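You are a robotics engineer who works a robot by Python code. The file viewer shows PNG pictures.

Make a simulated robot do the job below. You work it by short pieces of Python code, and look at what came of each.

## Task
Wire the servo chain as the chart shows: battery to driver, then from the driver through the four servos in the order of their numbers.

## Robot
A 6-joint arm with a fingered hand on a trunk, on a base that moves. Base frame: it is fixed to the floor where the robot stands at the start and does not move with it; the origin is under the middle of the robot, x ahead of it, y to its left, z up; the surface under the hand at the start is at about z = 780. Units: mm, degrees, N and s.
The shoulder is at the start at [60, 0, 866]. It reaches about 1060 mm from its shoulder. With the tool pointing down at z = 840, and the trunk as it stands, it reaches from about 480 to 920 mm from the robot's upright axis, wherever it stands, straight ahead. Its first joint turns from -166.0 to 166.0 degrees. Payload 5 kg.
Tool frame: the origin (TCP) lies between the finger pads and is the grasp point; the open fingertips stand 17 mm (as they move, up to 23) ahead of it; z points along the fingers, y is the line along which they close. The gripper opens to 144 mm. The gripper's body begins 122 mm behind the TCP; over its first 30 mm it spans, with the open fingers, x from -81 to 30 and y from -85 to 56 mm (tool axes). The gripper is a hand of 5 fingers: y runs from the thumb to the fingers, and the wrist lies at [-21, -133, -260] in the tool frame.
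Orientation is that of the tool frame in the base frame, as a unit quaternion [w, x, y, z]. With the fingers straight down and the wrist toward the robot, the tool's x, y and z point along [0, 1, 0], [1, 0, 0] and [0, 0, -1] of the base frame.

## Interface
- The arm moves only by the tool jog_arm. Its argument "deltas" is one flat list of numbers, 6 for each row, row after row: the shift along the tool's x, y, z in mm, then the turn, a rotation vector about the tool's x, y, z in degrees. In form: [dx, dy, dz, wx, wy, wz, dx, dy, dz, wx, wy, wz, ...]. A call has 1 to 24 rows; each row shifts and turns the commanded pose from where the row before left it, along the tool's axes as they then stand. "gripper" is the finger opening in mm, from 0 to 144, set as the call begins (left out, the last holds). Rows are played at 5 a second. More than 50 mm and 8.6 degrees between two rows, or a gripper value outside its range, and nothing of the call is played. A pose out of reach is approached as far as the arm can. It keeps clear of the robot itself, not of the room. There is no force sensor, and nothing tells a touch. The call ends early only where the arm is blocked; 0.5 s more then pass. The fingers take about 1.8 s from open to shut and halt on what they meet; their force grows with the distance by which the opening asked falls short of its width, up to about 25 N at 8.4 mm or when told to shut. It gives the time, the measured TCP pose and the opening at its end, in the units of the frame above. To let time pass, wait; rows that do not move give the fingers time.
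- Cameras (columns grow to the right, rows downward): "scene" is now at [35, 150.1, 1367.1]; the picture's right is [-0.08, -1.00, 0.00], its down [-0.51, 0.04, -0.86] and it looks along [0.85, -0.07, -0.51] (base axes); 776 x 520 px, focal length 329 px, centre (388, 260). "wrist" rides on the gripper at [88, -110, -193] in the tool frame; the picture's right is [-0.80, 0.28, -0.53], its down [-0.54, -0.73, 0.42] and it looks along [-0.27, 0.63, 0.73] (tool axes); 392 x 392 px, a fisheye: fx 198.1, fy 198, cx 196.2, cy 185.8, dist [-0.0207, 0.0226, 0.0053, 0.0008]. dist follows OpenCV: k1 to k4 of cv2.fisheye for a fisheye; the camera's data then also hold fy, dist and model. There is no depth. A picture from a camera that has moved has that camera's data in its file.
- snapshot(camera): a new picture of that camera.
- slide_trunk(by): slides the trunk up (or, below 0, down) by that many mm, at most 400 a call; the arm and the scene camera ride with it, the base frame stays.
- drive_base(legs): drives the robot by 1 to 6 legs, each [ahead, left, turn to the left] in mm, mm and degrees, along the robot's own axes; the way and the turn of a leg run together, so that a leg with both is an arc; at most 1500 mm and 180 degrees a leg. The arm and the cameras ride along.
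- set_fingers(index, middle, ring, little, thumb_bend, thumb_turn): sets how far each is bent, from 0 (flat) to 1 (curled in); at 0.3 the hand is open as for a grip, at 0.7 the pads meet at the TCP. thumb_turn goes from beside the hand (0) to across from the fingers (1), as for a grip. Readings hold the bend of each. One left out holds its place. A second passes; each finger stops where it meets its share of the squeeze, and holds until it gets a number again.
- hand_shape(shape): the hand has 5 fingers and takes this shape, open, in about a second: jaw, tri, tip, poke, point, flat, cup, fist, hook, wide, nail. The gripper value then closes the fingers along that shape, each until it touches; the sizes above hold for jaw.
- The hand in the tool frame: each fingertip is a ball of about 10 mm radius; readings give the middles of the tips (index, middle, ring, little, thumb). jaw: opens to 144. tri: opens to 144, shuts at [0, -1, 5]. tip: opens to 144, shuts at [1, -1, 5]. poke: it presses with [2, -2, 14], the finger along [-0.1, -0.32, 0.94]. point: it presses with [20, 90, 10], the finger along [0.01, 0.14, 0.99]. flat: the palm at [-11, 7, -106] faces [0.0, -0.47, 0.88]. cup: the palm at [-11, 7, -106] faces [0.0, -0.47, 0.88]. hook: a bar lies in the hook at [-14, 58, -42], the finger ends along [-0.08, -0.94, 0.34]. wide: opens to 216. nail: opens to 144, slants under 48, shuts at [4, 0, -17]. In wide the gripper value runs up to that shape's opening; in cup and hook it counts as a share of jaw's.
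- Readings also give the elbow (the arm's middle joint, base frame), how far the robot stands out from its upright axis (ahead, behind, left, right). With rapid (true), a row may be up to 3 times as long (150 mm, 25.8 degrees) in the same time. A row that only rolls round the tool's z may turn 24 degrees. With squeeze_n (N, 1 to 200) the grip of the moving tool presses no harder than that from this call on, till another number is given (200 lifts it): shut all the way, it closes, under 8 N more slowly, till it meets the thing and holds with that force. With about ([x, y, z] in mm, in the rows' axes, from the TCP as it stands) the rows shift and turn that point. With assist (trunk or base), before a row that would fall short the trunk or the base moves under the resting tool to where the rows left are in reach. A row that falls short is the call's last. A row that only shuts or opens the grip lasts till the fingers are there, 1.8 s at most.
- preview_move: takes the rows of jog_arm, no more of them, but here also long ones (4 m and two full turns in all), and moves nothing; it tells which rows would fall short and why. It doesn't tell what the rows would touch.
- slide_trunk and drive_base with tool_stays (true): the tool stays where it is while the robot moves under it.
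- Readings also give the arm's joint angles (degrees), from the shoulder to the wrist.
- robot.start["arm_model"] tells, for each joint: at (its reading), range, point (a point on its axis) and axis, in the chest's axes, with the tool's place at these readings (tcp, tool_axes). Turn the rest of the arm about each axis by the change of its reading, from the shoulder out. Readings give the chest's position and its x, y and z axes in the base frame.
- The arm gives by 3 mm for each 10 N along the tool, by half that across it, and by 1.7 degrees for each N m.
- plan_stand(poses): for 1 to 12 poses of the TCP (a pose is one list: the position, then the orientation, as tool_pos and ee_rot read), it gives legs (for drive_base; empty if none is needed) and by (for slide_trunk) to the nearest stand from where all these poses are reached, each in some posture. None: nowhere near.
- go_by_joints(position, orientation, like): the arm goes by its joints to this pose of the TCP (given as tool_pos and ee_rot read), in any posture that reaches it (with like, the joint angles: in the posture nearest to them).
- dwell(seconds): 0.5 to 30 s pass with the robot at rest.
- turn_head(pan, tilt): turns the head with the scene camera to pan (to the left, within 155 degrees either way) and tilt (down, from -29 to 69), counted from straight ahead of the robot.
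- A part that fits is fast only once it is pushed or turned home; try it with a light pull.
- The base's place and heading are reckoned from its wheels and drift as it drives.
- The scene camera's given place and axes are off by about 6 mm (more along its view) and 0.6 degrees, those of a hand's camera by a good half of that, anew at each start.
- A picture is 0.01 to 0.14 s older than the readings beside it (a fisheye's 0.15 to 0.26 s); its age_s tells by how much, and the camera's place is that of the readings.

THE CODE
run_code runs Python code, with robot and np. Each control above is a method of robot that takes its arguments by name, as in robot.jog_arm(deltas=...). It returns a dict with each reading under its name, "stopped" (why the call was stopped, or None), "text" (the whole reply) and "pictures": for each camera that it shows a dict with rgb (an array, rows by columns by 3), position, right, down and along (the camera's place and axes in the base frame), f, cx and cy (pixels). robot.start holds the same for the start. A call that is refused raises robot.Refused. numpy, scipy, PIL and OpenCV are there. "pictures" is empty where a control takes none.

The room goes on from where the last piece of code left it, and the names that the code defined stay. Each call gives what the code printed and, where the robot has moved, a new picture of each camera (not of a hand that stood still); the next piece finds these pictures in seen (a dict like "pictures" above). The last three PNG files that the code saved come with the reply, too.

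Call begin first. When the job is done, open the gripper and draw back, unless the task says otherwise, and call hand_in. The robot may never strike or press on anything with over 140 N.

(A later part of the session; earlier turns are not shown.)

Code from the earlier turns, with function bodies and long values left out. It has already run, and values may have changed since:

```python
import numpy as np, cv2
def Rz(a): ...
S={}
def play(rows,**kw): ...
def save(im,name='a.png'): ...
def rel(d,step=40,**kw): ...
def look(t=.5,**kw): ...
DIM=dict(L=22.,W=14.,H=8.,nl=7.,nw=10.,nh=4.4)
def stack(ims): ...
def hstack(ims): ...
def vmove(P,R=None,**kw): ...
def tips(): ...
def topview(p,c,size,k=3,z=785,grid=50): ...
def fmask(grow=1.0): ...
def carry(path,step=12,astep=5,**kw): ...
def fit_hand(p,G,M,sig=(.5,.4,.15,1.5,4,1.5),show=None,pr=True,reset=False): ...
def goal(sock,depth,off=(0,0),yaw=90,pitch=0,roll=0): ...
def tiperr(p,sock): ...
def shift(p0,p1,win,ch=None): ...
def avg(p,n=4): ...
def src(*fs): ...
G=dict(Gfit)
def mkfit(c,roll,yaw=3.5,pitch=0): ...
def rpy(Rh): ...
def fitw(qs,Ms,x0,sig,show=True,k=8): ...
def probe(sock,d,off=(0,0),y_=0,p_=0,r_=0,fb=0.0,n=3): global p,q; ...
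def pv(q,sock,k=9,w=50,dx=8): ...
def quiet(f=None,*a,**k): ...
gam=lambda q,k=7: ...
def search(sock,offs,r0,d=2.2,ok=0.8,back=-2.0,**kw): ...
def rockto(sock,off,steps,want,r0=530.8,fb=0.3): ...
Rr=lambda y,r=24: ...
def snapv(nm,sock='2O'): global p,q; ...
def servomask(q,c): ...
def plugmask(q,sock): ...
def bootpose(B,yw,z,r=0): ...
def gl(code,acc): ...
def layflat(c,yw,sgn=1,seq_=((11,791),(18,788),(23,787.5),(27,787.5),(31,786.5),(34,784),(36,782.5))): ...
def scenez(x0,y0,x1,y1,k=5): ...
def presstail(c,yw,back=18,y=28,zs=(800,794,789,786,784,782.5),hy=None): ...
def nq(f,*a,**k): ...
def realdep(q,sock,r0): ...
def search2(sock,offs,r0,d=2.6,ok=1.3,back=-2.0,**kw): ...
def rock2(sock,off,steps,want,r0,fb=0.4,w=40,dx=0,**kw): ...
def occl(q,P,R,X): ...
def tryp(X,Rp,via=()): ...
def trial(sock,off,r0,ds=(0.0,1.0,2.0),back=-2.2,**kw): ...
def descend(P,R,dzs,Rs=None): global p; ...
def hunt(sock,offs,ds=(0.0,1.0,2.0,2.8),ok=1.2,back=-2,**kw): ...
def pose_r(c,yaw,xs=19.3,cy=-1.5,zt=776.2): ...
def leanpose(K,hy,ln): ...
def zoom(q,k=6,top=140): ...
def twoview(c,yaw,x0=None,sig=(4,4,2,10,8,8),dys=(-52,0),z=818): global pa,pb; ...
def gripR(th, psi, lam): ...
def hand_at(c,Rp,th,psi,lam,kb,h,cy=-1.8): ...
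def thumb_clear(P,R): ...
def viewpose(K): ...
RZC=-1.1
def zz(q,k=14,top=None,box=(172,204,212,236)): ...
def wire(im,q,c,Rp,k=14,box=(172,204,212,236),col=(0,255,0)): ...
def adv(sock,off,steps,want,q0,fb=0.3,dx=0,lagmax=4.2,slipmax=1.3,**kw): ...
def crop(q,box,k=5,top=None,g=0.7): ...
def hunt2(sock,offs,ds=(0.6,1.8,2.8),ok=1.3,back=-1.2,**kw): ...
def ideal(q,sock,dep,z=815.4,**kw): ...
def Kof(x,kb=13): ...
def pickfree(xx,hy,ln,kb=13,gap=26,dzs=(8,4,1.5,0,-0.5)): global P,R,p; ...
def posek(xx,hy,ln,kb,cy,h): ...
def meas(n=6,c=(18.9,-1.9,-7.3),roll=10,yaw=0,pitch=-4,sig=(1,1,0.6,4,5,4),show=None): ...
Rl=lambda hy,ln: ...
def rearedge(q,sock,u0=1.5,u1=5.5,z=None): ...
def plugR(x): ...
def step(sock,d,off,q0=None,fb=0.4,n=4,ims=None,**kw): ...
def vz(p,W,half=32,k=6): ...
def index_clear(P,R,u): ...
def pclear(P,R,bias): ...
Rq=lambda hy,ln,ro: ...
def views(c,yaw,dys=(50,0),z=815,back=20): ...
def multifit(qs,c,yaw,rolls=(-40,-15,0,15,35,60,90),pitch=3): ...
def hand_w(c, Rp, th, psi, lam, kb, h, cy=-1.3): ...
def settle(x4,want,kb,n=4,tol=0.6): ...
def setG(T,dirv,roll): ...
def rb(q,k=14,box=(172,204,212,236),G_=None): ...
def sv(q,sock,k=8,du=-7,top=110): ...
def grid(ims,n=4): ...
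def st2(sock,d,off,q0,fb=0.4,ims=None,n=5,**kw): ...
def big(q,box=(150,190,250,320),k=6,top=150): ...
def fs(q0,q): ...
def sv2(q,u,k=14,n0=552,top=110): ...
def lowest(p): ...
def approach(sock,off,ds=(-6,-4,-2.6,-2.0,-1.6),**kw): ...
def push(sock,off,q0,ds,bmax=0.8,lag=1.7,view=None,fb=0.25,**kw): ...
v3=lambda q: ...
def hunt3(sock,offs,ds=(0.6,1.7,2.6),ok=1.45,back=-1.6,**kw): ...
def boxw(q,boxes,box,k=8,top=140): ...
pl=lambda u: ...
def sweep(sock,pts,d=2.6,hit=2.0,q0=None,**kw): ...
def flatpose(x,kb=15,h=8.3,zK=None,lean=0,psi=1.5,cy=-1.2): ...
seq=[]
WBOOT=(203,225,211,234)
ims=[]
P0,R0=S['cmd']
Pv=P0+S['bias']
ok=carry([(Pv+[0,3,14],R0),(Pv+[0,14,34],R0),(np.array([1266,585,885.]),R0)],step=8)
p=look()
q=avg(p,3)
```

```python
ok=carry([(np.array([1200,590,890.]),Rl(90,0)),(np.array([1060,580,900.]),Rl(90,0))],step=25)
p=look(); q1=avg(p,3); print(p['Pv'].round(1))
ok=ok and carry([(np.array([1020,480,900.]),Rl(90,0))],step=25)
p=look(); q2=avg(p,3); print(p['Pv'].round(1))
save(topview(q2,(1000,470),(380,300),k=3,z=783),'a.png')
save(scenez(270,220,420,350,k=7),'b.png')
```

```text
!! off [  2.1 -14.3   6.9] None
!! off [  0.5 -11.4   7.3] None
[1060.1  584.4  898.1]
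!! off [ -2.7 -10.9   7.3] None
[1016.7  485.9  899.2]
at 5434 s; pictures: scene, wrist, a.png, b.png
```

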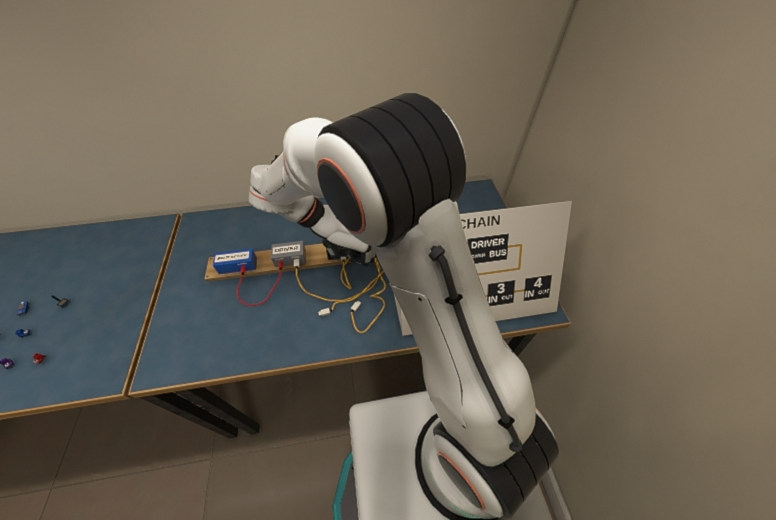

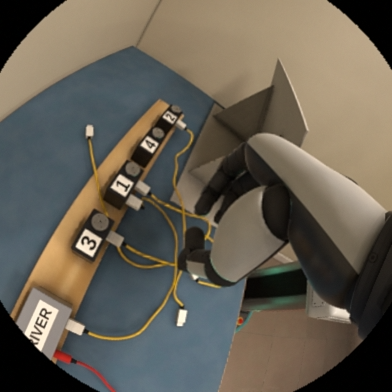

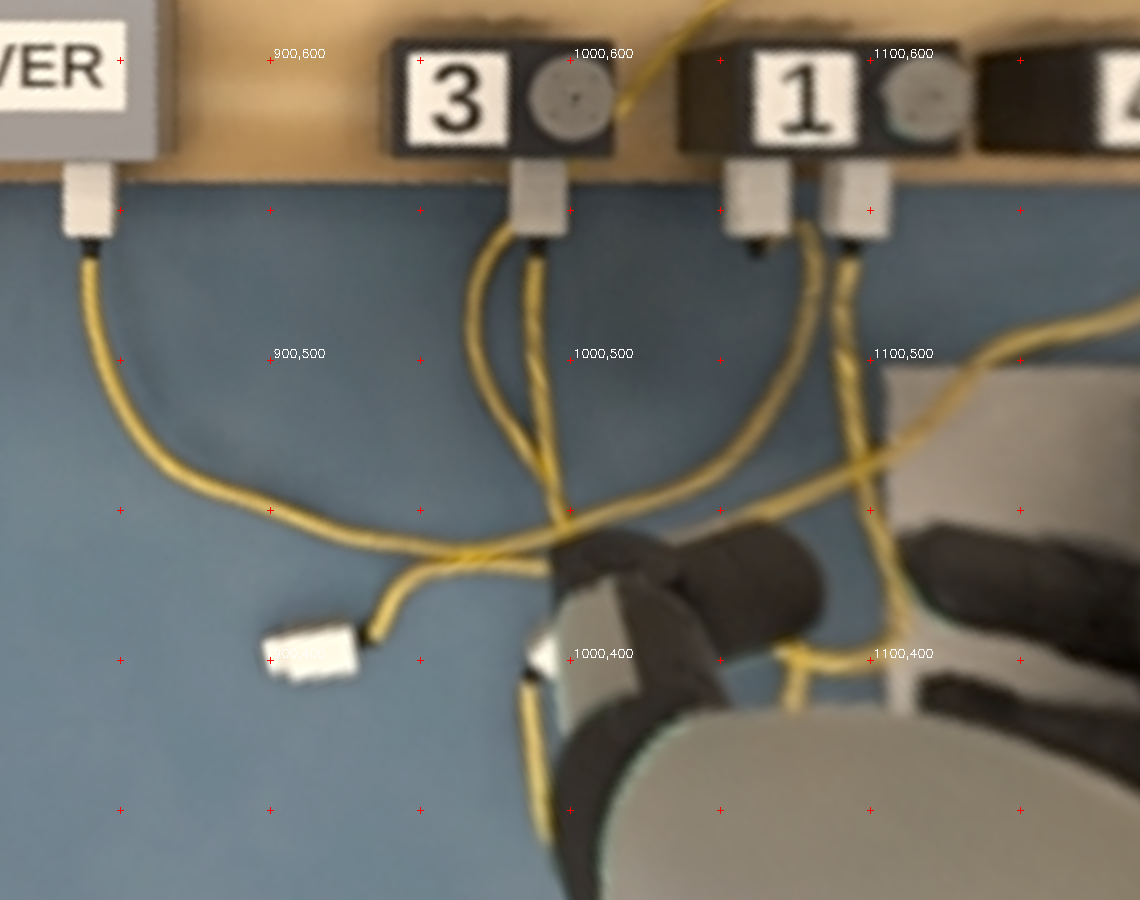

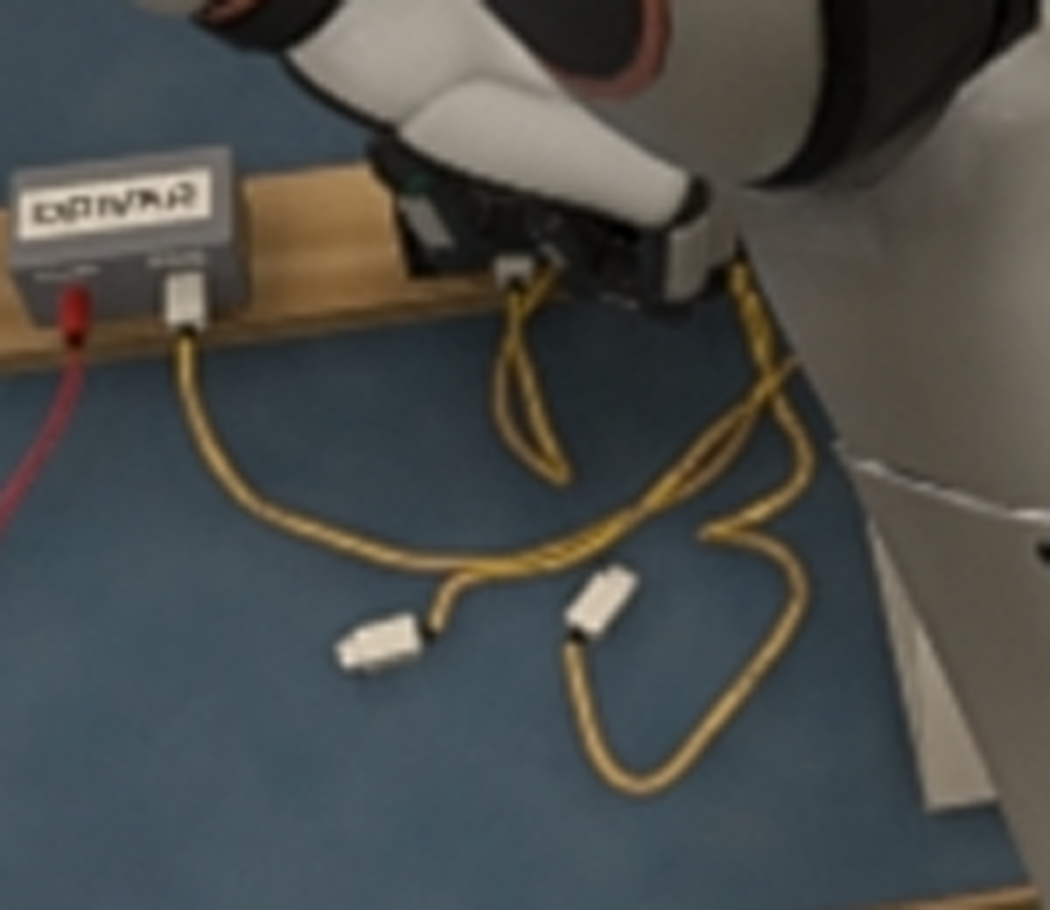

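```python
for nme in ['index_clear','thumb_clear','gripR','setG','tipat','meas','settle','views','multifit','pickm','plugR','rpy']:
    print('-----',nme); 
    try: src(globals()[nme])
    except Exception as e: print(e)
print(DIM, G, RZC)
```

```text
----- index_clear
def index_clear (P, R, u) :
    L88:<np.linspace(0,1,29)>; t=next(np.linspace(0,1,29)) else L200; goto L88; L200:; (P+(R@(np.array((4.3, 14.3, -15.3))+(t*np.array((0, 28, -4)))))); t=np.array; pts=?(t); return (boxd(pts,((u+23),546,811.3),((u+37),568,819.3)).min()-10); SWAP; SWAP; t=?; RERAISE
----- thumb_clear
def thumb_clear (P, R) :
    L90:<np.linspace(0,1,29)>; t=next(np.linspace(0,1,29)) else L210; goto L90; L210:; (P+(R@(np.array((3, -16.8, -18))+(t*np.array((0, -28, -1)))))); t=np.array; pts=?(t); body_=(boxd(pts,(1229, 546, 811.3),(1243, 568, 819.3)).min()-10); boot=(<RETURN_GENERATOR; L12:<.0>; n=next(.0) else L164; YIELD_VALUE; np.linalg.norm((pts-np.array([1236,n,815.3])),axis=1).min(); goto L12; L164:; return None; RERAISE>((540, 542, 544, 546)())-12.5); return (body_,boot); SWAP; min; SWAP; t=?; RERAISE
----- gripR
def gripR (th, psi, lam) :
    return ((Ry(lam)@Rz(psi))@(Rx(-th)@FZ).T)
----- setG
def setG (T, dirv, roll) :
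    x=np.array(dirv,float); x=(x/=np.linalg.norm(x)); R0=(Rx(-roll)@FZ); z=(R0[(None:None,2)]-(x*(R0[(None:None,2)]@x))); z=(z/=np.linalg.norm(z)); G['T']=np.array(T,float); G['R']=np.c_[(x,np.cross(z,x),z)]; return None
----- tipat
def tipat (px, z) :
    d=ray(*[handcam(V[0])]+*px,**); return (CAMP+((d*(z-CAMP[2]))/d[2]))
----- meas
def meas (n=6, c=(18.9, -1.9, -7.3), roll=10, yaw=0, pitch=-4, sig=(1, 1, 0.6, 4, 5, 4), show=None) :
    p=look(); q=avg(p,n); Gf=mkfit(c,roll,yaw=yaw,pitch=pitch); L86:<range(2)>; i=next(range(2)) else L152; if_false (i==1) ->L128; goto L130; L128:<show>; L130:<None>; _=q(Gf,Gf['M'],sig,sig=show,show=None,pr=(i==1)); c_=_0; R_=_1; goto L86; L152:<fit_hand>; fit_hand; print('   c',c_.round(2),'rpy',rpy(R_).round(1),'gap',S['r']['finger_gap'],tips(),'Pv',p['Pv'].round(1),p['nf']); return (q,Gf,c_,R_)
----- settle
def settle (x4, want, kb, n=4, tol=0.6) :
    L24:<range(n)>; it=next(range(n)) else L744; p=look(); q0=avg(p,4); BEFORE_WITH; quiet(); _=fitw([q0],[fmask(2)],x4,(3, 3, 0.1, 2, 0.5, 2)); x4=_0; im_=_1; None(None,None); L168:; K_=(p['Rv'].T@(Kof(x4,kb)-p['Pv'])); print('K',K_.round(1),rpy((p['Rv'].T@plugR(x4))).round(1),np.round(x4,1),tips()); er=(K_-np.array(want)); if_true (np.abs(er).max()<tol) ->L590; if_false (it==(n-1)) ->L594; L590:; goto L748; L594:; Pc=(S['cmd'][0]+S['bias']); Rc=S['cmd'][1]; BEFORE_WITH; quiet(); vmove((Pc+(Rc@(0.6*er))),Rc,step=1); None(None,None); goto L24; L744:; L748:; return (x4,p,q0); PUSH_EXC_INFO; WITH_EXCEPT_START; if_true ? ->L776; RERAISE; L776:; POP_EXCEPT; goto L168; POP_EXCEPT; RERAISE; PUSH_EXC_INFO; WITH_EXCEPT_START; if_true ? ->L812; RERAISE; L812:; POP_EXCEPT; goto L24; POP_EXCEPT; RERAISE
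----- views
def views (c, yaw, dys=(50, 0), z=815, back=20) :
    qs=[]; L10:<dys>; dy=next(dys) else L398; R_=yawR((yaw+dy)); P_=(np.array([c[0],c[1],z])-(R_@np.array((back,4,0)))); BEFORE_WITH; quiet(); ok=go([((P_-S['bias']),R_)],step=15,astep=6); None(None,None); L244:; if_true ok ->L286; print('refused',dy); goto L10; L286:; BEFORE_WITH; quiet(); qs.append(avg(look(),4)); None(None,None); goto L10; L398:; return qs; PUSH_EXC_INFO; WITH_EXCEPT_START; if_true ? ->L424; RERAISE; L424:; POP_EXCEPT; goto L244; POP_EXCEPT; RERAISE; PUSH_EXC_INFO; WITH_EXCEPT_START; if_true ? ->L458; RERAISE; L458:; POP_EXCEPT; goto L10; POP_EXCEPT; RERAISE
----- multifit
def multifit (qs, c, yaw, rolls=(-40, -15, 0, 15, 35, 60, 90), pitch=3) :
    res=[]; L10:<rolls>; r=next(rolls) else L712; z=((779.1+(7*abs(np.sin(np.radians(r)))))+(4*abs(np.cos(np.radians(r))))); IMPORT_NAME; io=None; IMPORT_NAME; contextlib=None; IMPORT_NAME; re_=None; buf=io.StringIO(); BEFORE_WITH; contextlib.redirect_stdout(buf); _=fitw(qs,([fmask(2)]*len(qs)),(c[0],c[1],z,yaw,pitch,r),(4, 4, 1.5, 8, 8, 10)); x=_0; ims=_1; _=fitw(qs,([fmask(2)]*len(qs)),x,(4, 4, 1.5, 8, 8, 10)); x=_0; ims=_1; None(None,None); L514:<0>; cost=float(re_.findall('cost ([\\d.]+)',buf.getvalue())[-1]); res.append((cost,x,ims)); print(r,np.round(x,1),cost); goto L10; L712:<0>; 0; res.sort(key=<return t[0]>); save(stack(res[0][2]),'f.png'); return res[0][1]; PUSH_EXC_INFO; WITH_EXCEPT_START; if_true 0 ->L836; RERAISE; L836:<0>; 0; POP_EXCEPT; goto L514; POP_EXCEPT; RERAISE
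----- pickm
def pickm (c, yaw, xs=18.3, gap=23, sq=6, hy=None, press=0.7, lift=True) :
    SH=[]; pose_=<if_none hy ->L24; goto L32; L24:<hy>; L32:<(yaw-1.5)>; R=hy((yaw-1.5)); a=np.radians(yaw); K=(np.array((c[0],c[1],783.1))-((xs-4.5)*np.array((np.cos(a),np.sin(a),0)))); return ((K-(R@np.array((4.5, -1.0, -7.8)))),R)>; _=pose_(c,yaw); P=_0; R=_1; vmove((P+(0, 0, 25)),R,step=10,astep=4,gripper=gap,squeeze_n=200); p=look(); S['bias']=(p['Pv']-S['cmd'][0]); vmove((P+(0, 0, 10)),R,step=5); p=st('pre'); S['bias']=(p['Pv']-S['cmd'][0]); print('nf',p['nf']); _=fit_table([p],c,yaw,[fmask(2)],D=DIM,show=SH); c=_0; yaw=_1; _=pose_(c,yaw); P=_0; R=_1; vmove((P+(0, 0, 3)),R,step=3); z0=(cur()[0][2]-S['cmd'][0][2]); L494:<(1.5, 0.3, -0.7, -1.7, -2.7)>; dz=next((1.5, 0.3, -0.7, -1.7, -2.7)) else L764; vmove((P+(0,0,dz)),R,step=1.5); p=look(); lag=((cur()[0][2]-S['cmd'][0][2])-z0); print(dz,(p['Pv']-P).round(2),('lag %.2f'%lag),p['nf']); if_true (dz<=(-press+0.01)) ->L744; goto L494; L744:; if_true (lag>0.9) ->L760; goto L494; L760:; goto L768; L764:; L768:; _=fit_table([p],c,yaw,[fmask(2)],D=DIM,show=False); c=_0; yaw=_1; print('before shut',(p['Rv'].T@(c-p['Pv'])).round(2)); play([([0]*6)],gripper=0,squeeze_n=sq); p=st('shut'); _=fit_table([p],c,yaw,[fmask(1.5)],D=DIM,show=SH); c=_0; yaw=_1; G=setgrip(p,c,yaw,13,DIM); G['M']=fmask(1.8); print('grip',G['c'].round(2),rpy(G['R']).round(1)); fit_hand(p,G,G['M']); if_false lift ->L1506; rel((0, 0, 4),step=2); rel((0, 0, 12),step=4); p=st('up'); fit_hand(avg(p,3),G,G['M'],show=SH); L1506:; save(stack(SH[-2:None]),'f.png'); return held(5)
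----- plugR
def plugR (x) :
    return ((Rz(x[3])@Ry(x[4]))@Rx(x[5]))
----- rpy
def rpy (Rh) :
    f=<return Rot.from_matrix(((((Rx(-x[0])@FZ)@Rz(x[1]))@Ry(x[2])).T@Rh)).as_rotvec()>; return least_squares(f,(0, 0, 0)).x
{'L': 22.0, 'W': 14.0, 'H': 8.0, 'nl': 7.0, 'nw': 10.2, 'nh': 4.0} {'c': array([17.46162071, -1.0064591 , -8.07388928]), 'R': array([[ 0.99961926,  0.00872654, -0.02617595],
       [ 0.00940579, -0.99961926,  0.02593962],
       [-0.02593962, -0.02617595, -0.99932075]]), 'D': {'L': 22.0, 'W': 14.0, 'H': 8.0, 'nl': 7.0, 'nw': 10.2, 'nh': 4.0}, 'K': array([  4.50500453,  -0.24162581, -12.14096772]), 'x': array([ 0.24077072,  0.18759827, -0.00931399,  1.52410176,  0.54270127,
        0.07080917]), 'M': array([[False, False, False, ..., False, False, False],
       [False, False, False, ..., False, False, False],
       [False, False, False, ..., False, False, False],
       ...,
       [False, False, False, ..., False, False, False],
       [False, False, False, ..., False, False, False],
       [False, False, False, ..., False, False, False]], shape=(392, 392)), 'tip': array([24.63205961, -1.74143581, -7.84146547]), 'px': array([181.34078752, 216.19196503]), 'pxs': array([186.49553559, 219.02139093]), 'T': array([25.93008379, -0.44725664, -9.25      ])} -1.1
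at 5434 s; pictures: none, as the robot has not moved
```

```python
with quiet(): play([[0]*6]*2,gripper=23,squeeze_n=200)
qs=views((1004,416),52,dys=(50,0),z=822)
x=multifit(qs,(1004,416),52,rolls=(-15,0,15))
xB=x
save(topview(qs[0],(1000,410),(160,130),k=6,z=783,grid=20),'a.png')
```

```text
-15 [1006.   414.8  782.4   48.4   -0.4   -4.4] 400.2
0 [1006.   414.8  782.4   48.5   -0.4   -4.4] 400.2
15 [1006.   414.8  782.4   48.4   -0.4   -4.4] 400.2
at 5440 s; pictures: scene, wrist, f.png, a.png
```

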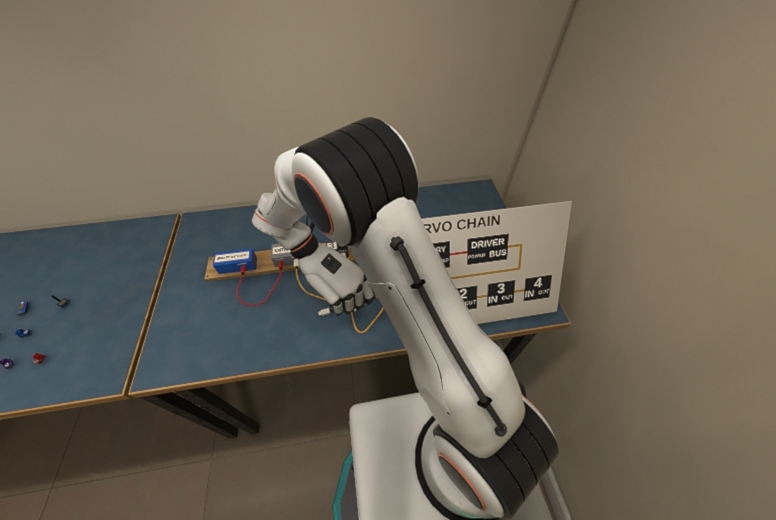

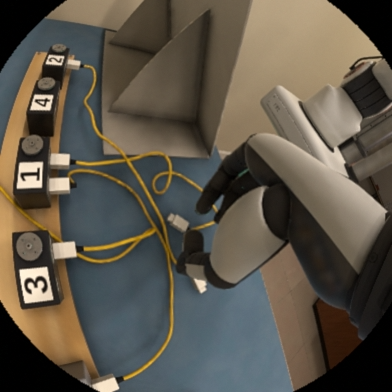

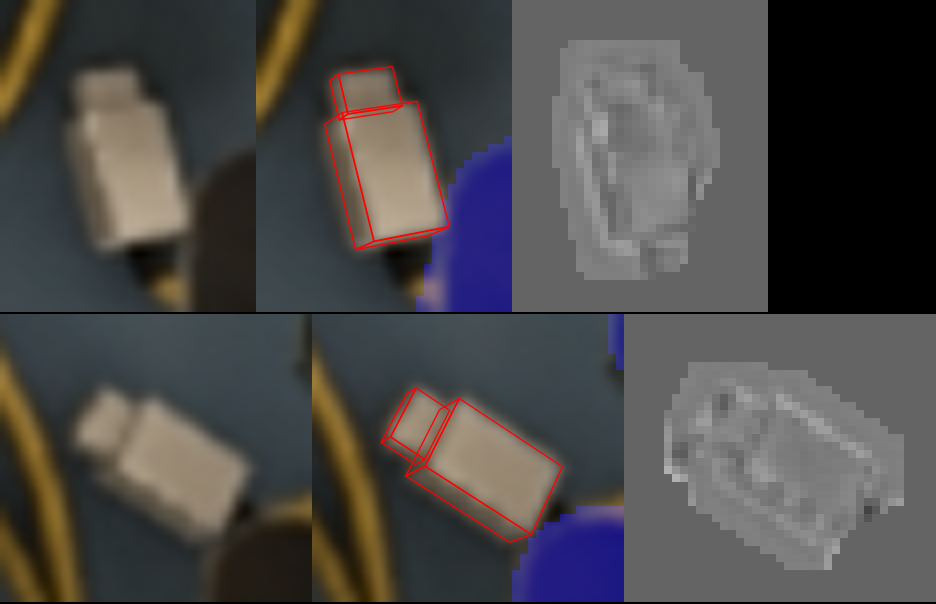

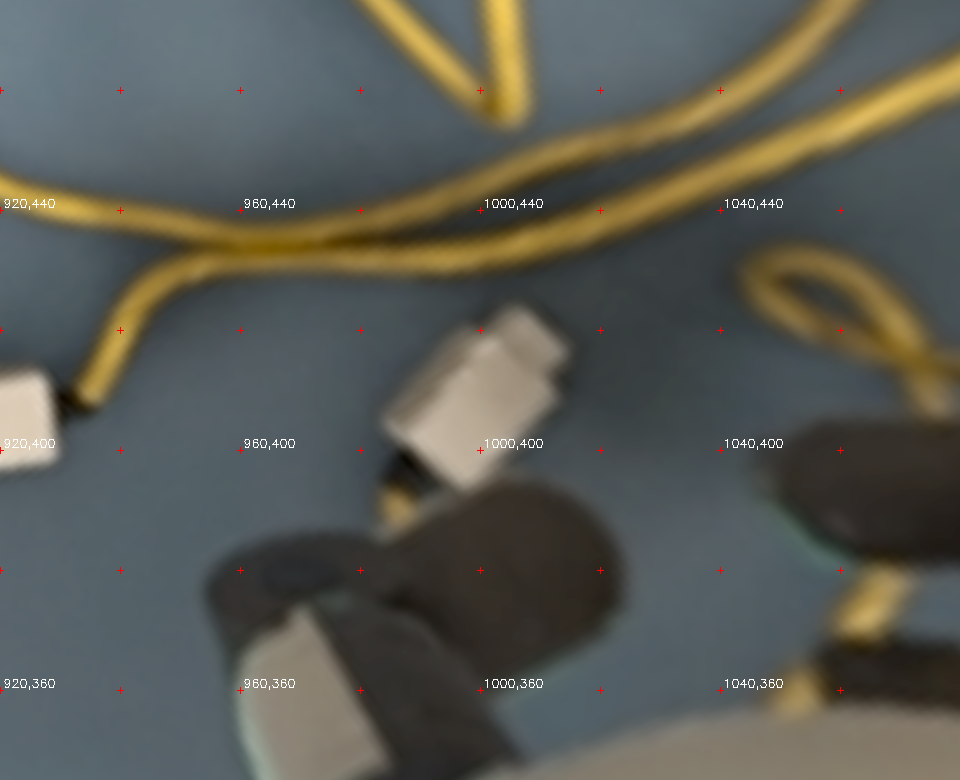

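```python
x=xB.copy(); x[2]=783.1; x[4]=0; x[5]=0
P,R=hand_at(x[:3],plugR(x),0,1,3,15,8.3,-1.2)
print(P.round(1),pclear(P,R,S['bias']))
ok=descend(P,R@Rz(RZC),(22,14,9,6))
p=look(); q=avg(p,4)
x2,ims=fitw([q],[fmask(2)],x,(3,3,0.1,4,0.5,2)); print(np.round(x2,1))
save(stack(ims),'f.png'); save(zz(q,k=8),'a.png')
```

```text
[994.2 399.7 775. ] (np.float64(0.0), {})
22 [-4.54  6.6  -1.01] [-0.21 -0.58 -1.29] 4 22.3
[1006.05  415.16  783.18   48.23    0.22   -2.31] cost 257.3 567
[1006.1  415.2  783.2   48.2    0.2   -2.3]
at 5443 s; pictures: scene, wrist, f.png, a.png
```

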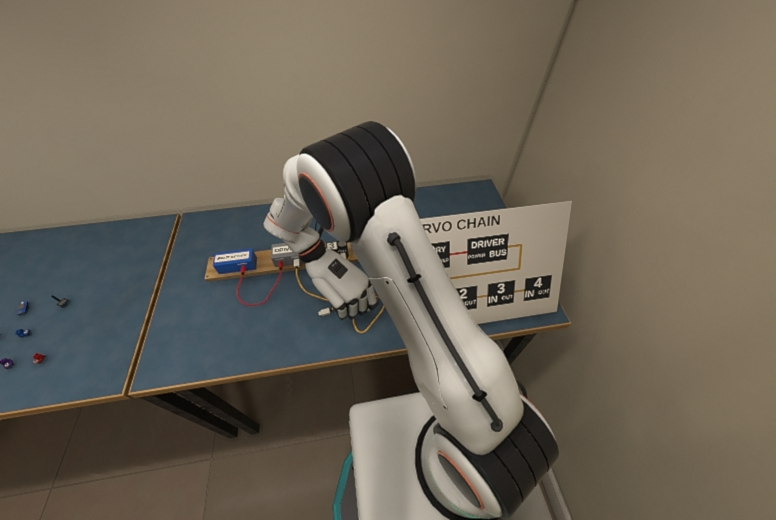

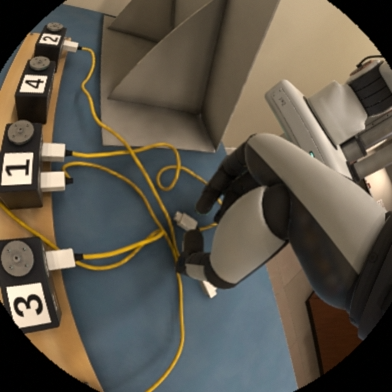

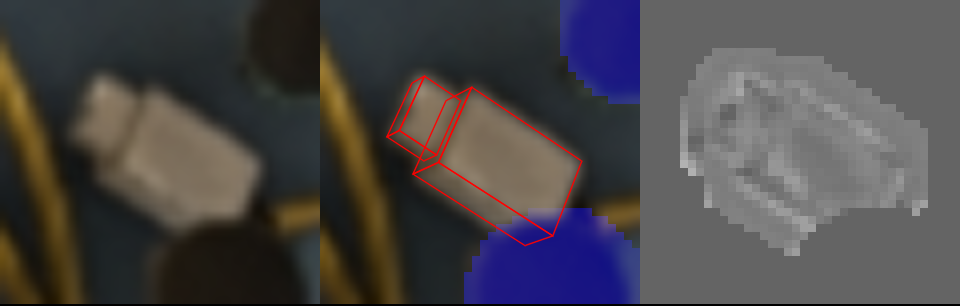

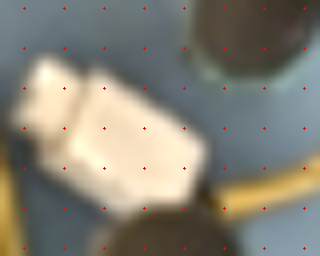

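```python
def rebias():
    p=look(); S['bias']=p['Pv']-S['cmd'][0]; return p
rebias(); print(S['bias'].round(1))
x=x2.copy(); x[2]=783.1; x[4]=0; x[5]=0
P,R=hand_at(x[:3],plugR(x),0,1,3,15,8.3,-1.2)
ok=descend(P,R@Rz(RZC),(20,14,9,5,2.5,1,0))
print(ok)
p=look(); q=avg(p,4)
x2,ims=fitw([q],[fmask(2)],x,(3,3,0.1,4,0.5,2)); print(np.round(x2,1))
print('K',(p['Rv'].T@(Kof(x2,15)-p['Pv'])).round(1),rpy(p['Rv'].T@plugR(x2)).round(1))
save(stack(ims),'f.png'); save(zz(q,k=8),'a.png')
```

```text
[ -4.1 -10.3   8.5]
20 [0.18 0.17 0.19] [-0.16 -0.62 -1.12] 3 22.3
14 [ 0.35  0.4  -0.29] [-0.22 -0.64 -1.1 ] 3 22.3
9 [ 0.17  0.2  -0.98] [-0.17 -0.59 -1.23] 2 22.3
5 [ 0.37 -0.18 -0.08] [-0.17 -0.62 -1.19] 2 22.3
2.5 [-0.01  0.32  0.25] [-0.23 -0.55 -1.18] 2 22.3
1 [-0.38 -0.98  0.17] [-0.15 -0.57 -1.2 ] 2 22.3
0 [ 0.42 -0.39  0.56] [-0.19 -0.56 -1.18] 2 22.6
True
[1005.84  414.92  783.15   47.58    0.29    0.36] cost 234.1 605
[1005.8  414.9  783.2   47.6    0.3    0.4]
K [ 3.5 -1.8 -7.8] [-0.9 -1.5 -2.5]
at 5453 s; pictures: scene, wrist, f.png, a.png
```

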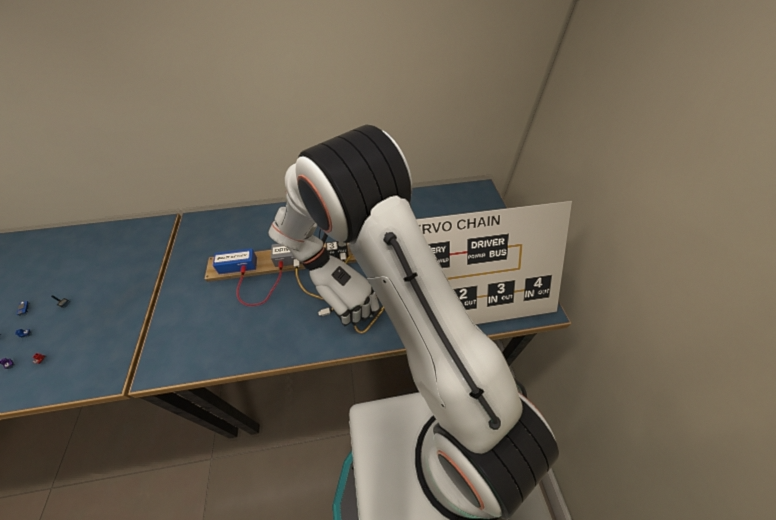

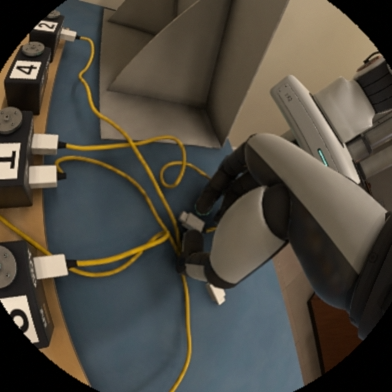

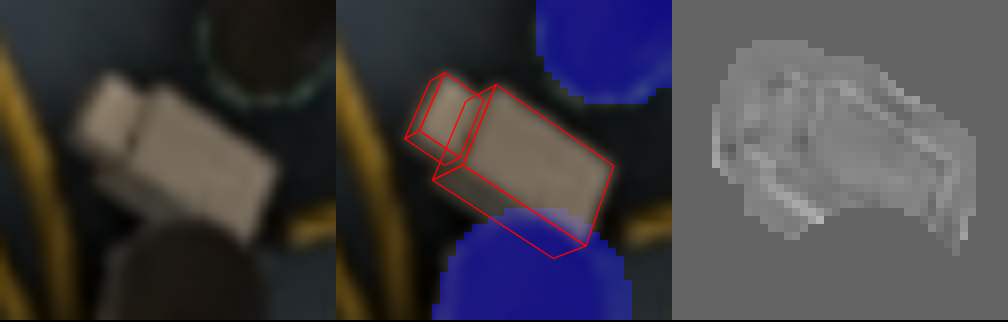

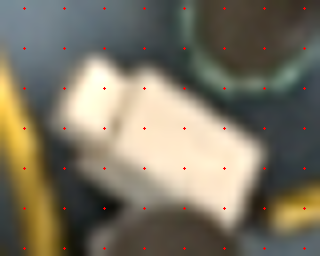

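```python
with quiet():
    play([[0]*6],gripper=0,squeeze_n=6)
    play([[0]*6]*2,gripper=0,squeeze_n=10)
p=look(); q=avg(p,6); print(tips())
x3,ims=fitw([q],[fmask(2)],x2,(3,3,0.1,4,1,2)); print(np.round(x3,1))
Rp=plugR(x3); T=p['Rv'].T@(x3[:3]+7*Rp[:,0]-p['Pv']); Rh=p['Rv'].T@Rp
print('T',T.round(2),'rpy',rpy(Rh).round(1))
G['T']=T; G['R']=Rh; GB0=(T.copy(),Rh.copy()); qtab=q
save(stack(ims),'f.png')
with quiet():
    rel((0,0,4),step=2); rel((0,0,12),step=4)
c0=T-7*Rh[:,0]; r0=rpy(Rh)
SH=[]
q,Gf,c_,R_=meas(6,c=tuple(c0),roll=r0[0],yaw=r0[1],pitch=r0[2],show=SH)
print(shift(qtab,q,WBOOT))
save(hstack([zz(qtab,k=10),zz(q,k=10)]),'a.png')
```

```text
([5.5, 13.6, -16.5], [3.0, -16.3, -17.7], 9.6)
[1006.17  416.46  783.19   49.82    0.14    0.  ] cost 195.0 392
[1006.2  416.5  783.2   49.8    0.1    0. ]
T [26.49 -1.2  -9.5 ] rpy [-0.3  0.8 -2.6]
  hand [ 0.66  1.33  0.28 -0.06 -2.99 -1.  ] tip [ 27.03  -2.14 -10.99] px [180.66 214.57] [185.53 217.94] rms 4.8 con 54
   c [ 20.06  -2.17 -10.3 ] rpy [-0.3 -0.2 -5.6] gap 9.5 ([5.5, 13.6, -16.5], [3.0, -16.3, -17.7], 9.5) Pv [994.6 400.3 792.3] 3
[0.4660116  1.08370562]
at 5458 s; pictures: scene, wrist, f.png, a.png
```

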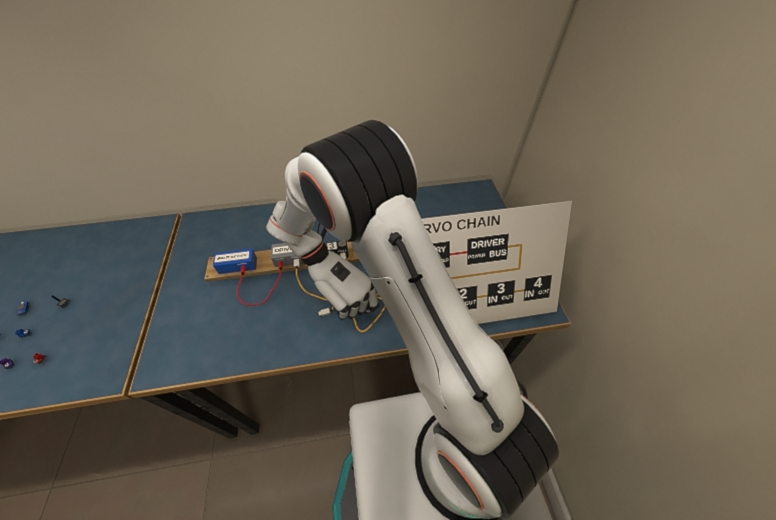

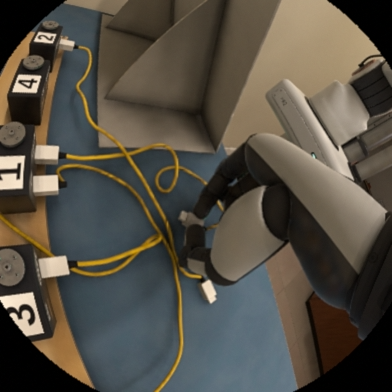

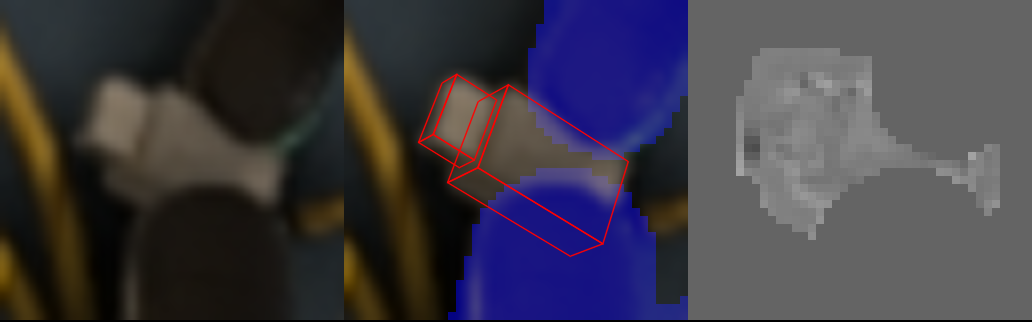

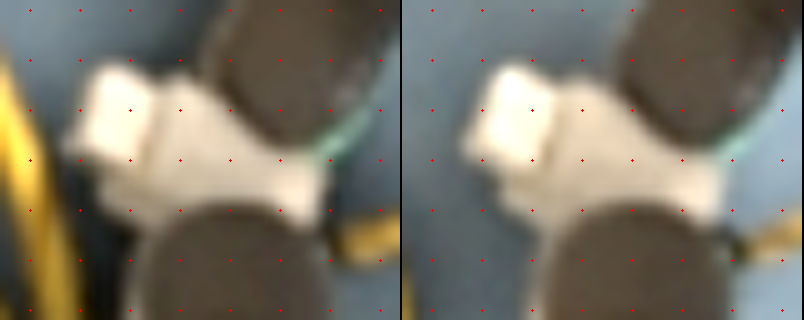

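```python
Gt=mkfit(tuple(c0),r0[0],yaw=r0[1],pitch=r0[2])
for i in range(2): fit_hand(qtab,Gt,Gt['M'],sig=(1,1,0.6,4,5,4),show=None,pr=(i==1))
pxtab=Gt['px'].copy()
P4,R4=goal('4O',-7,off=(0,-0.6))
print(P4.round(1),pclear(P4,R4,S['bias']))
path=[(np.array([995,420,850.]),Rl(55,0)),(np.array([1005,500,872.]),Rl(80,0)),(np.array([1030,565,880.]),Rl(90,0))]
for P_,R_ in path: print(pclear(P_,R_,S['bias']))
with quiet(): ok=carry(path,step=12)
print(ok); rebias()
q,Gf,c_,R_=meas(6,c=tuple(c0),roll=r0[0],yaw=r0[1],pitch=r0[2])
save(zz(q,k=10),'a.png')
```

```text
hand [ 0.58  1.14  0.76  0.12 -3.52 -0.2 ] tip [ 26.91  -2.25 -11.67] px [181.01 214.52] [185.88 217.84] rms 6.4 con 69
[1171.9  534.1  807.2] (np.float64(0.0), {'board': (8, 'knuckles'), 'chart': (7, 'knuckles')})
(np.float64(0.0), {})
(np.float64(0.0), {})
(np.float64(0.0), {})
True
  hand [ 0.72  0.24 -0.15 -1.49 -3.54  0.79] tip [ 27.09  -1.77 -10.77] px [180.63 214.33] [185.52 217.55] rms 10.8 con 22
   c [ 20.14  -1.58 -10.02] rpy [ 1.2  1.5 -6.2] gap 9.5 ([5.5, 13.6, -16.5], [4.4, -16.3, -18.0], 9.5) Pv [1034.5  564.6  879. ] 5
at 5465 s; pictures: scene, wrist, a.png
```

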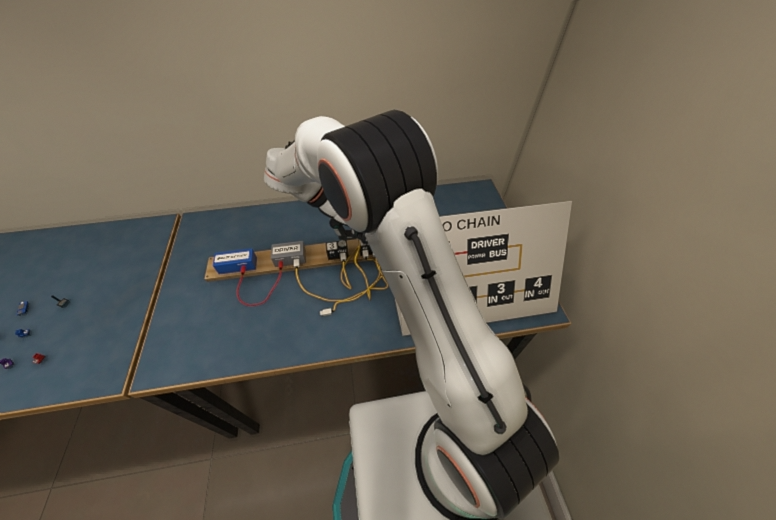

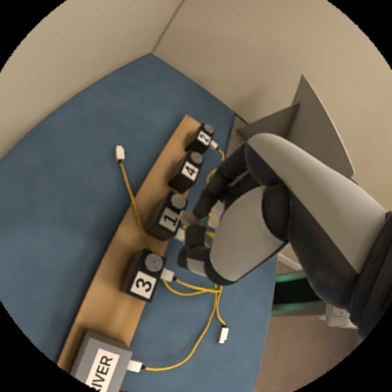

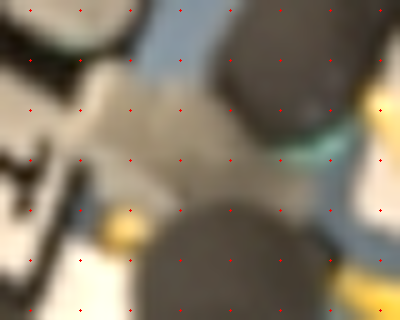

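```python
G['T']=np.array([26.6,-1.35,-9.3])
P4,R4=goal('4O',-6.5,off=(0,-0.6))
R4c=R4@Rz(RZC)
path=[(np.array([1110,570,880.]),Rl(90,0)),(np.array([1171,562,872.]),R4c),(np.array([1171.9,540,850.]),R4c)]
for P_,R_ in path: print(pclear(P_,R_,S['bias']))
with quiet(): ok=carry(path,step=12)
print(ok); rebias()
ok=ok and descend(P4,R4c,(36,24,14,6,2,0))
q,Gf,c_,R_=meas(6,c=tuple(c0),roll=r0[0],yaw=r0[1],pitch=r0[2])
save(zz(q,k=10),'a.png')
```

```text
(np.float64(0.0), {})
(np.float64(0.0), {})
(np.float64(0.0), {'chart': (23, 'knuckles')})
True
36 [ 0.5  -0.26  0.54] [-0.07 -0.44 -1.57] 3 8.5
24 [-0.67  0.37 -0.63] [-0.17 -0.51 -1.53] 3 8.5
14 [0.33 0.37 0.12] [-0.13 -0.45 -1.56] 3 8.5
6 [0.53 0.59 0.38] [-0.19 -0.48 -1.53] 3 8.5
2 [-0.93 -0.35 -0.15] [-0.09 -0.41 -1.57] 3 8.5
0 [-0.21 -0.97  0.16] [-0.06 -0.49 -1.53] 3 8.2
  hand [ 5.39  0.96 -0.13 13.14 -9.96  6.75] tip [ 31.16  -4.37 -13.76] px [178.03 213.5 ] [182.71 216.55] rms 7.2 con 20
   c [ 24.38  -3.61 -12.15] rpy [-12.6   9.1 -11.6] gap 7.8 ([4.4, 15.2, -15.7], [4.4, -16.3, -18.0], 7.8) Pv [1171.8  533.6  807.7] 3
at 5479 s; pictures: scene, wrist, a.png
```

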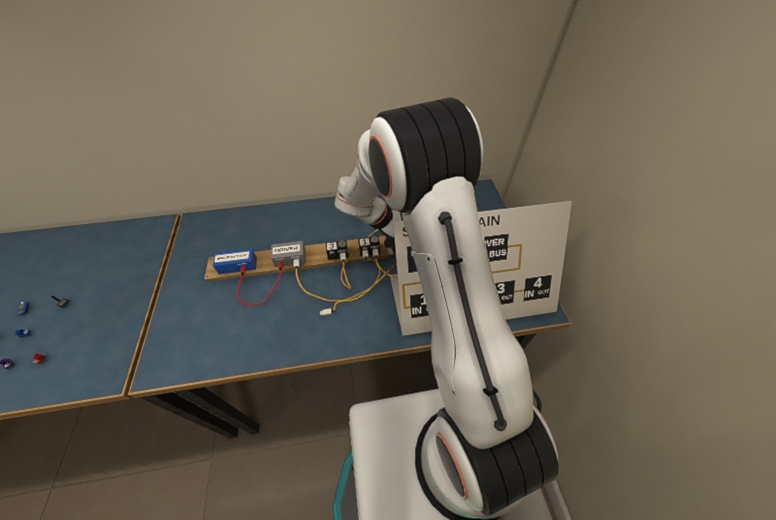

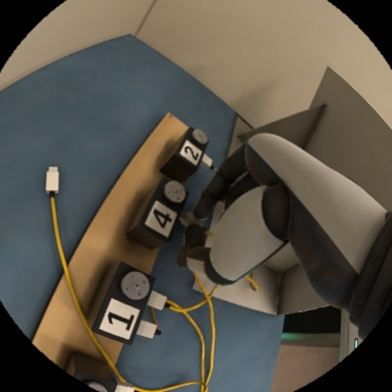

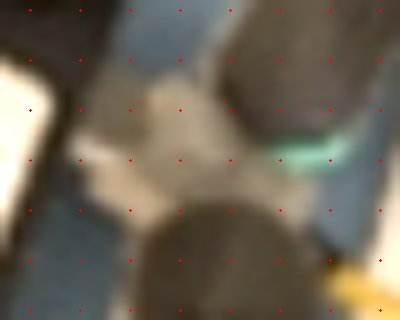

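```python
G['c']=G['T']-7*G['R'][:,0]
q=avg(look(),8)
save(hstack([rb(qtab),zz(qtab),rb(q),zz(q,top=110)]) if False else grid([rb(qtab),rb(q),zz(qtab),zz(q,top=100)],2),'a.png')
print(tips(),tiperr(look(),'4O').round(2))
```

```text
([4.4, 15.2, -15.7], [4.4, -16.3, -18.0], 7.8) [-0.11 -7.43 -0.39]
at 5480 s; pictures: scene, wrist, a.png
```

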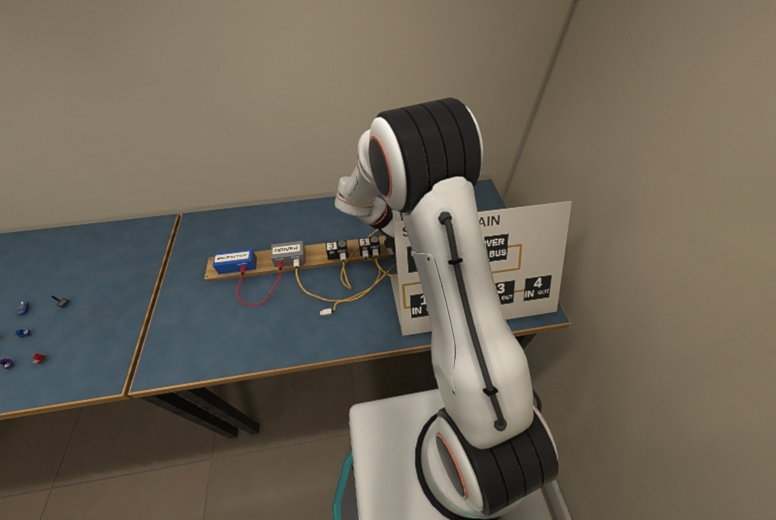

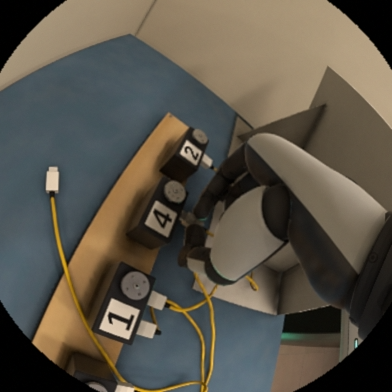

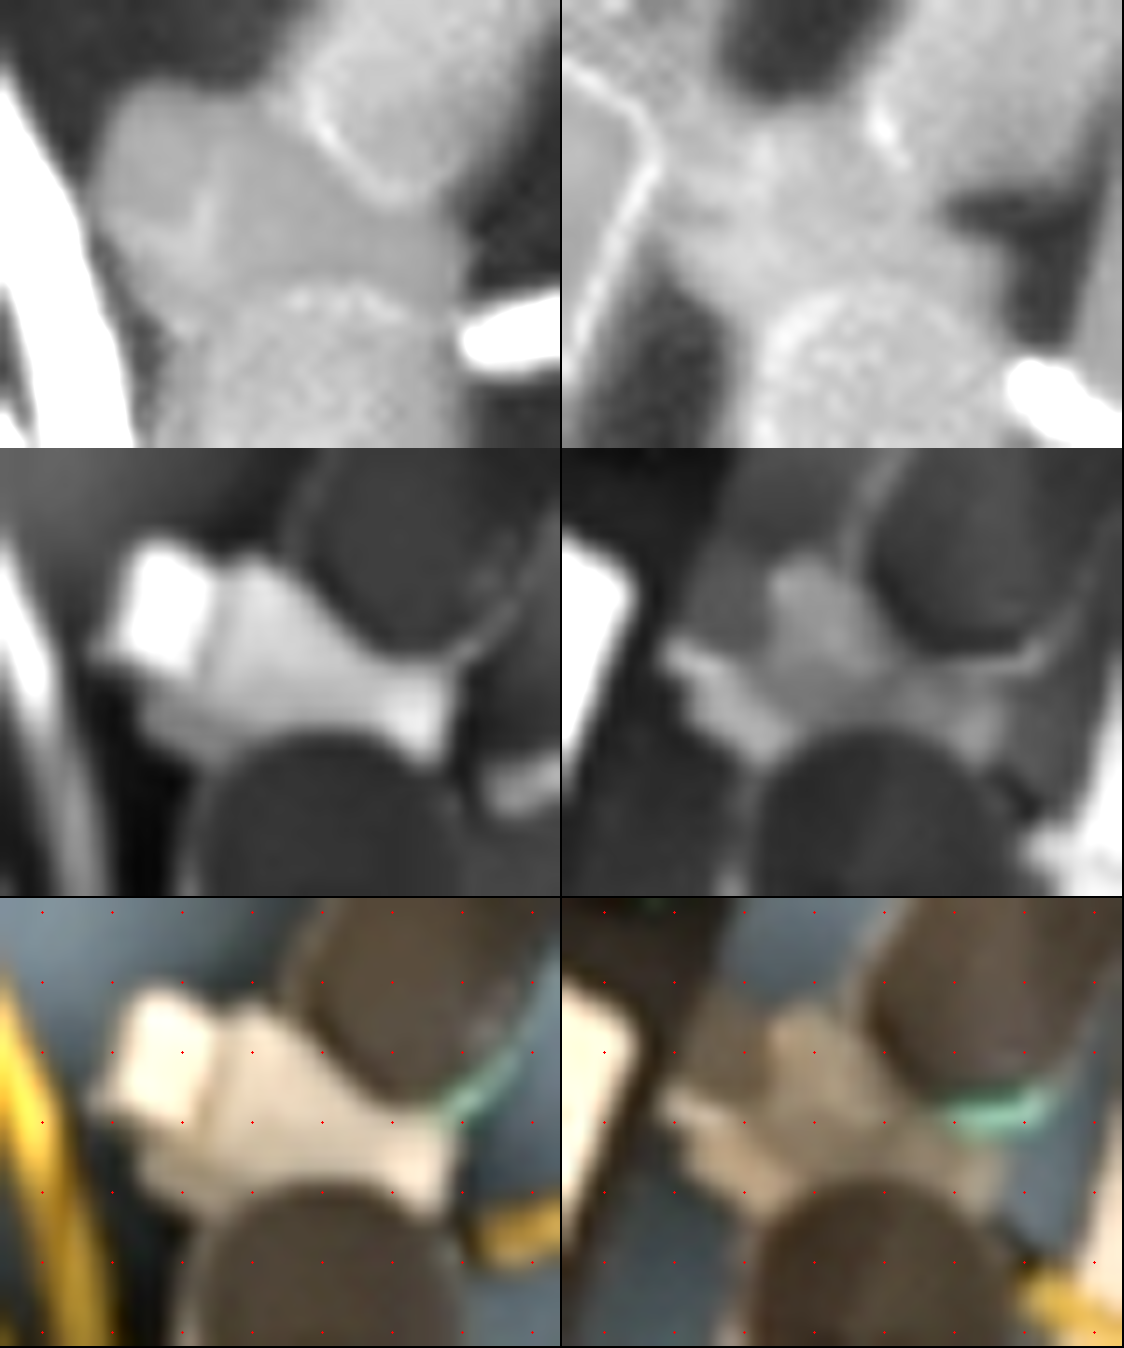

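```python
WBOOT=(203,225,211,234); seq=[]; ref=q; off=(0,-0.6); S['off']=off; S['kw']={}
q0=approach('4O',off)
real,q=push('4O',off,q0,(-0.5,0.5,1.5,2.5,3.3))
```

```text
at [-0.35 -1.36 -1.07]
-0.5 [ 0.3 -0.3 -0.8] boot [0.04 0.01] th [-0.3 -0.2] real -0.3 ([4.4, 15.2, -15.7], [4.4, -16.3, -18.0], 7.4)
0.5 [ 0.7  0.3 -0.6] boot [ 0.65 -0.88] th [0.9 0.1] real 0.1 ([4.4, 15.2, -15.7], [1.9, -16.0, -17.8], 7.6)
at 5487 s; pictures: scene, wrist, a.png, b.png
```

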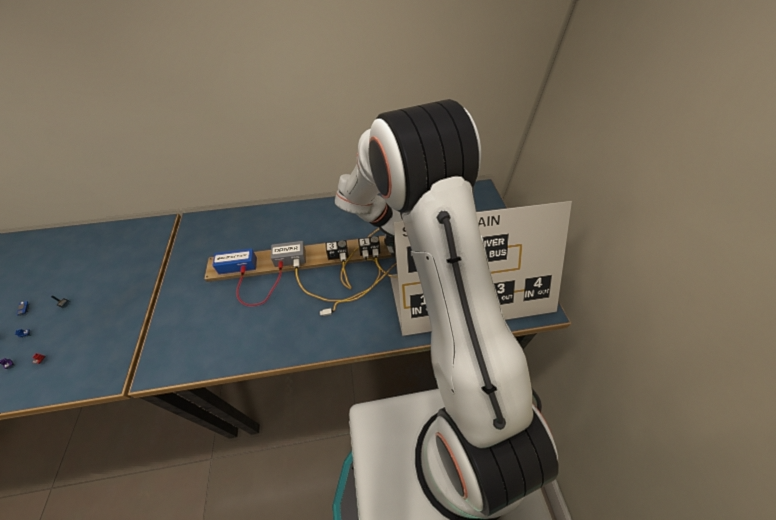

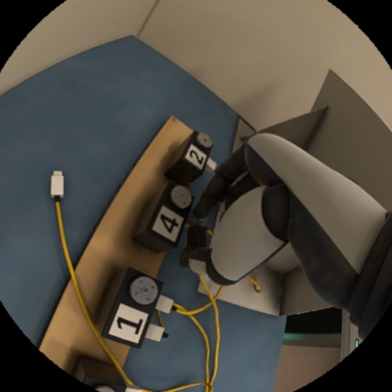

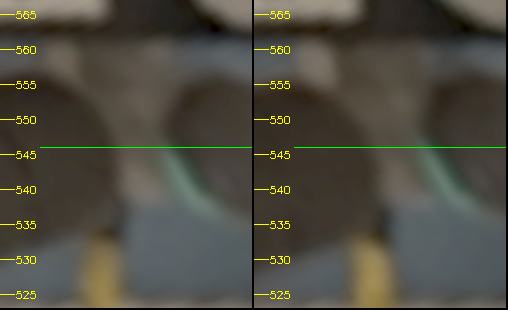

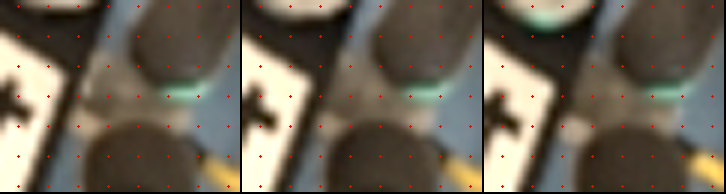

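```python
with quiet():
    for d in (-1.5,-4,-7): e=probe('4O',d,off=off,fb=0.3,n=1)
qa=avg(look(),8); print(e.round(2),tips())
P_,R_=goal('4O',-8,off=off)
with quiet(): vmove(P_+[0,0,14],R_@Rz(RZC),step=4)
qb=avg(look(),8)
with quiet(): vmove(P_+[0,0,34],R_@Rz(RZC),step=5)
qc=avg(look(),8)
save(grid([zz(qtab),zz(qa,top=100),zz(qb,top=100),zz(qc,top=100)],2),'a.png')
for q_ in (qa,qb,qc):
    Gt=mkfit(tuple(c0),r0[0],yaw=r0[1],pitch=r0[2])
    for i in range(2): fit_hand(q_,Gt,Gt['M'],sig=(1,1,0.6,4,5,4),show=None,pr=(i==1))
```

```text
[ 0.44 -6.94 -1.29] ([4.4, 15.2, -15.7], [2.5, -15.4, -18.1], 7.7)
  hand [ 1.12  0.36 -1.3   9.93  6.3  -1.74] tip [27.63 -1.13 -5.73] px [178.32 215.  ] [183.61 218.03] rms 6.8 con 21
  hand [ 1.16  2.01 -0.45  0.65 -6.2  -0.21] tip [ 27.39  -3.11 -11.54] px [180.33 214.96] [185.04 218.37] rms 4.1 con 32
  hand [ 0.73  1.07 -0.28  0.14 -1.15 -0.1 ] tip [27.19 -2.24 -9.71] px [179.97 214.93] [184.97 218.15] rms 7.4 con 33
at 5495 s; pictures: scene, wrist, a.png
```

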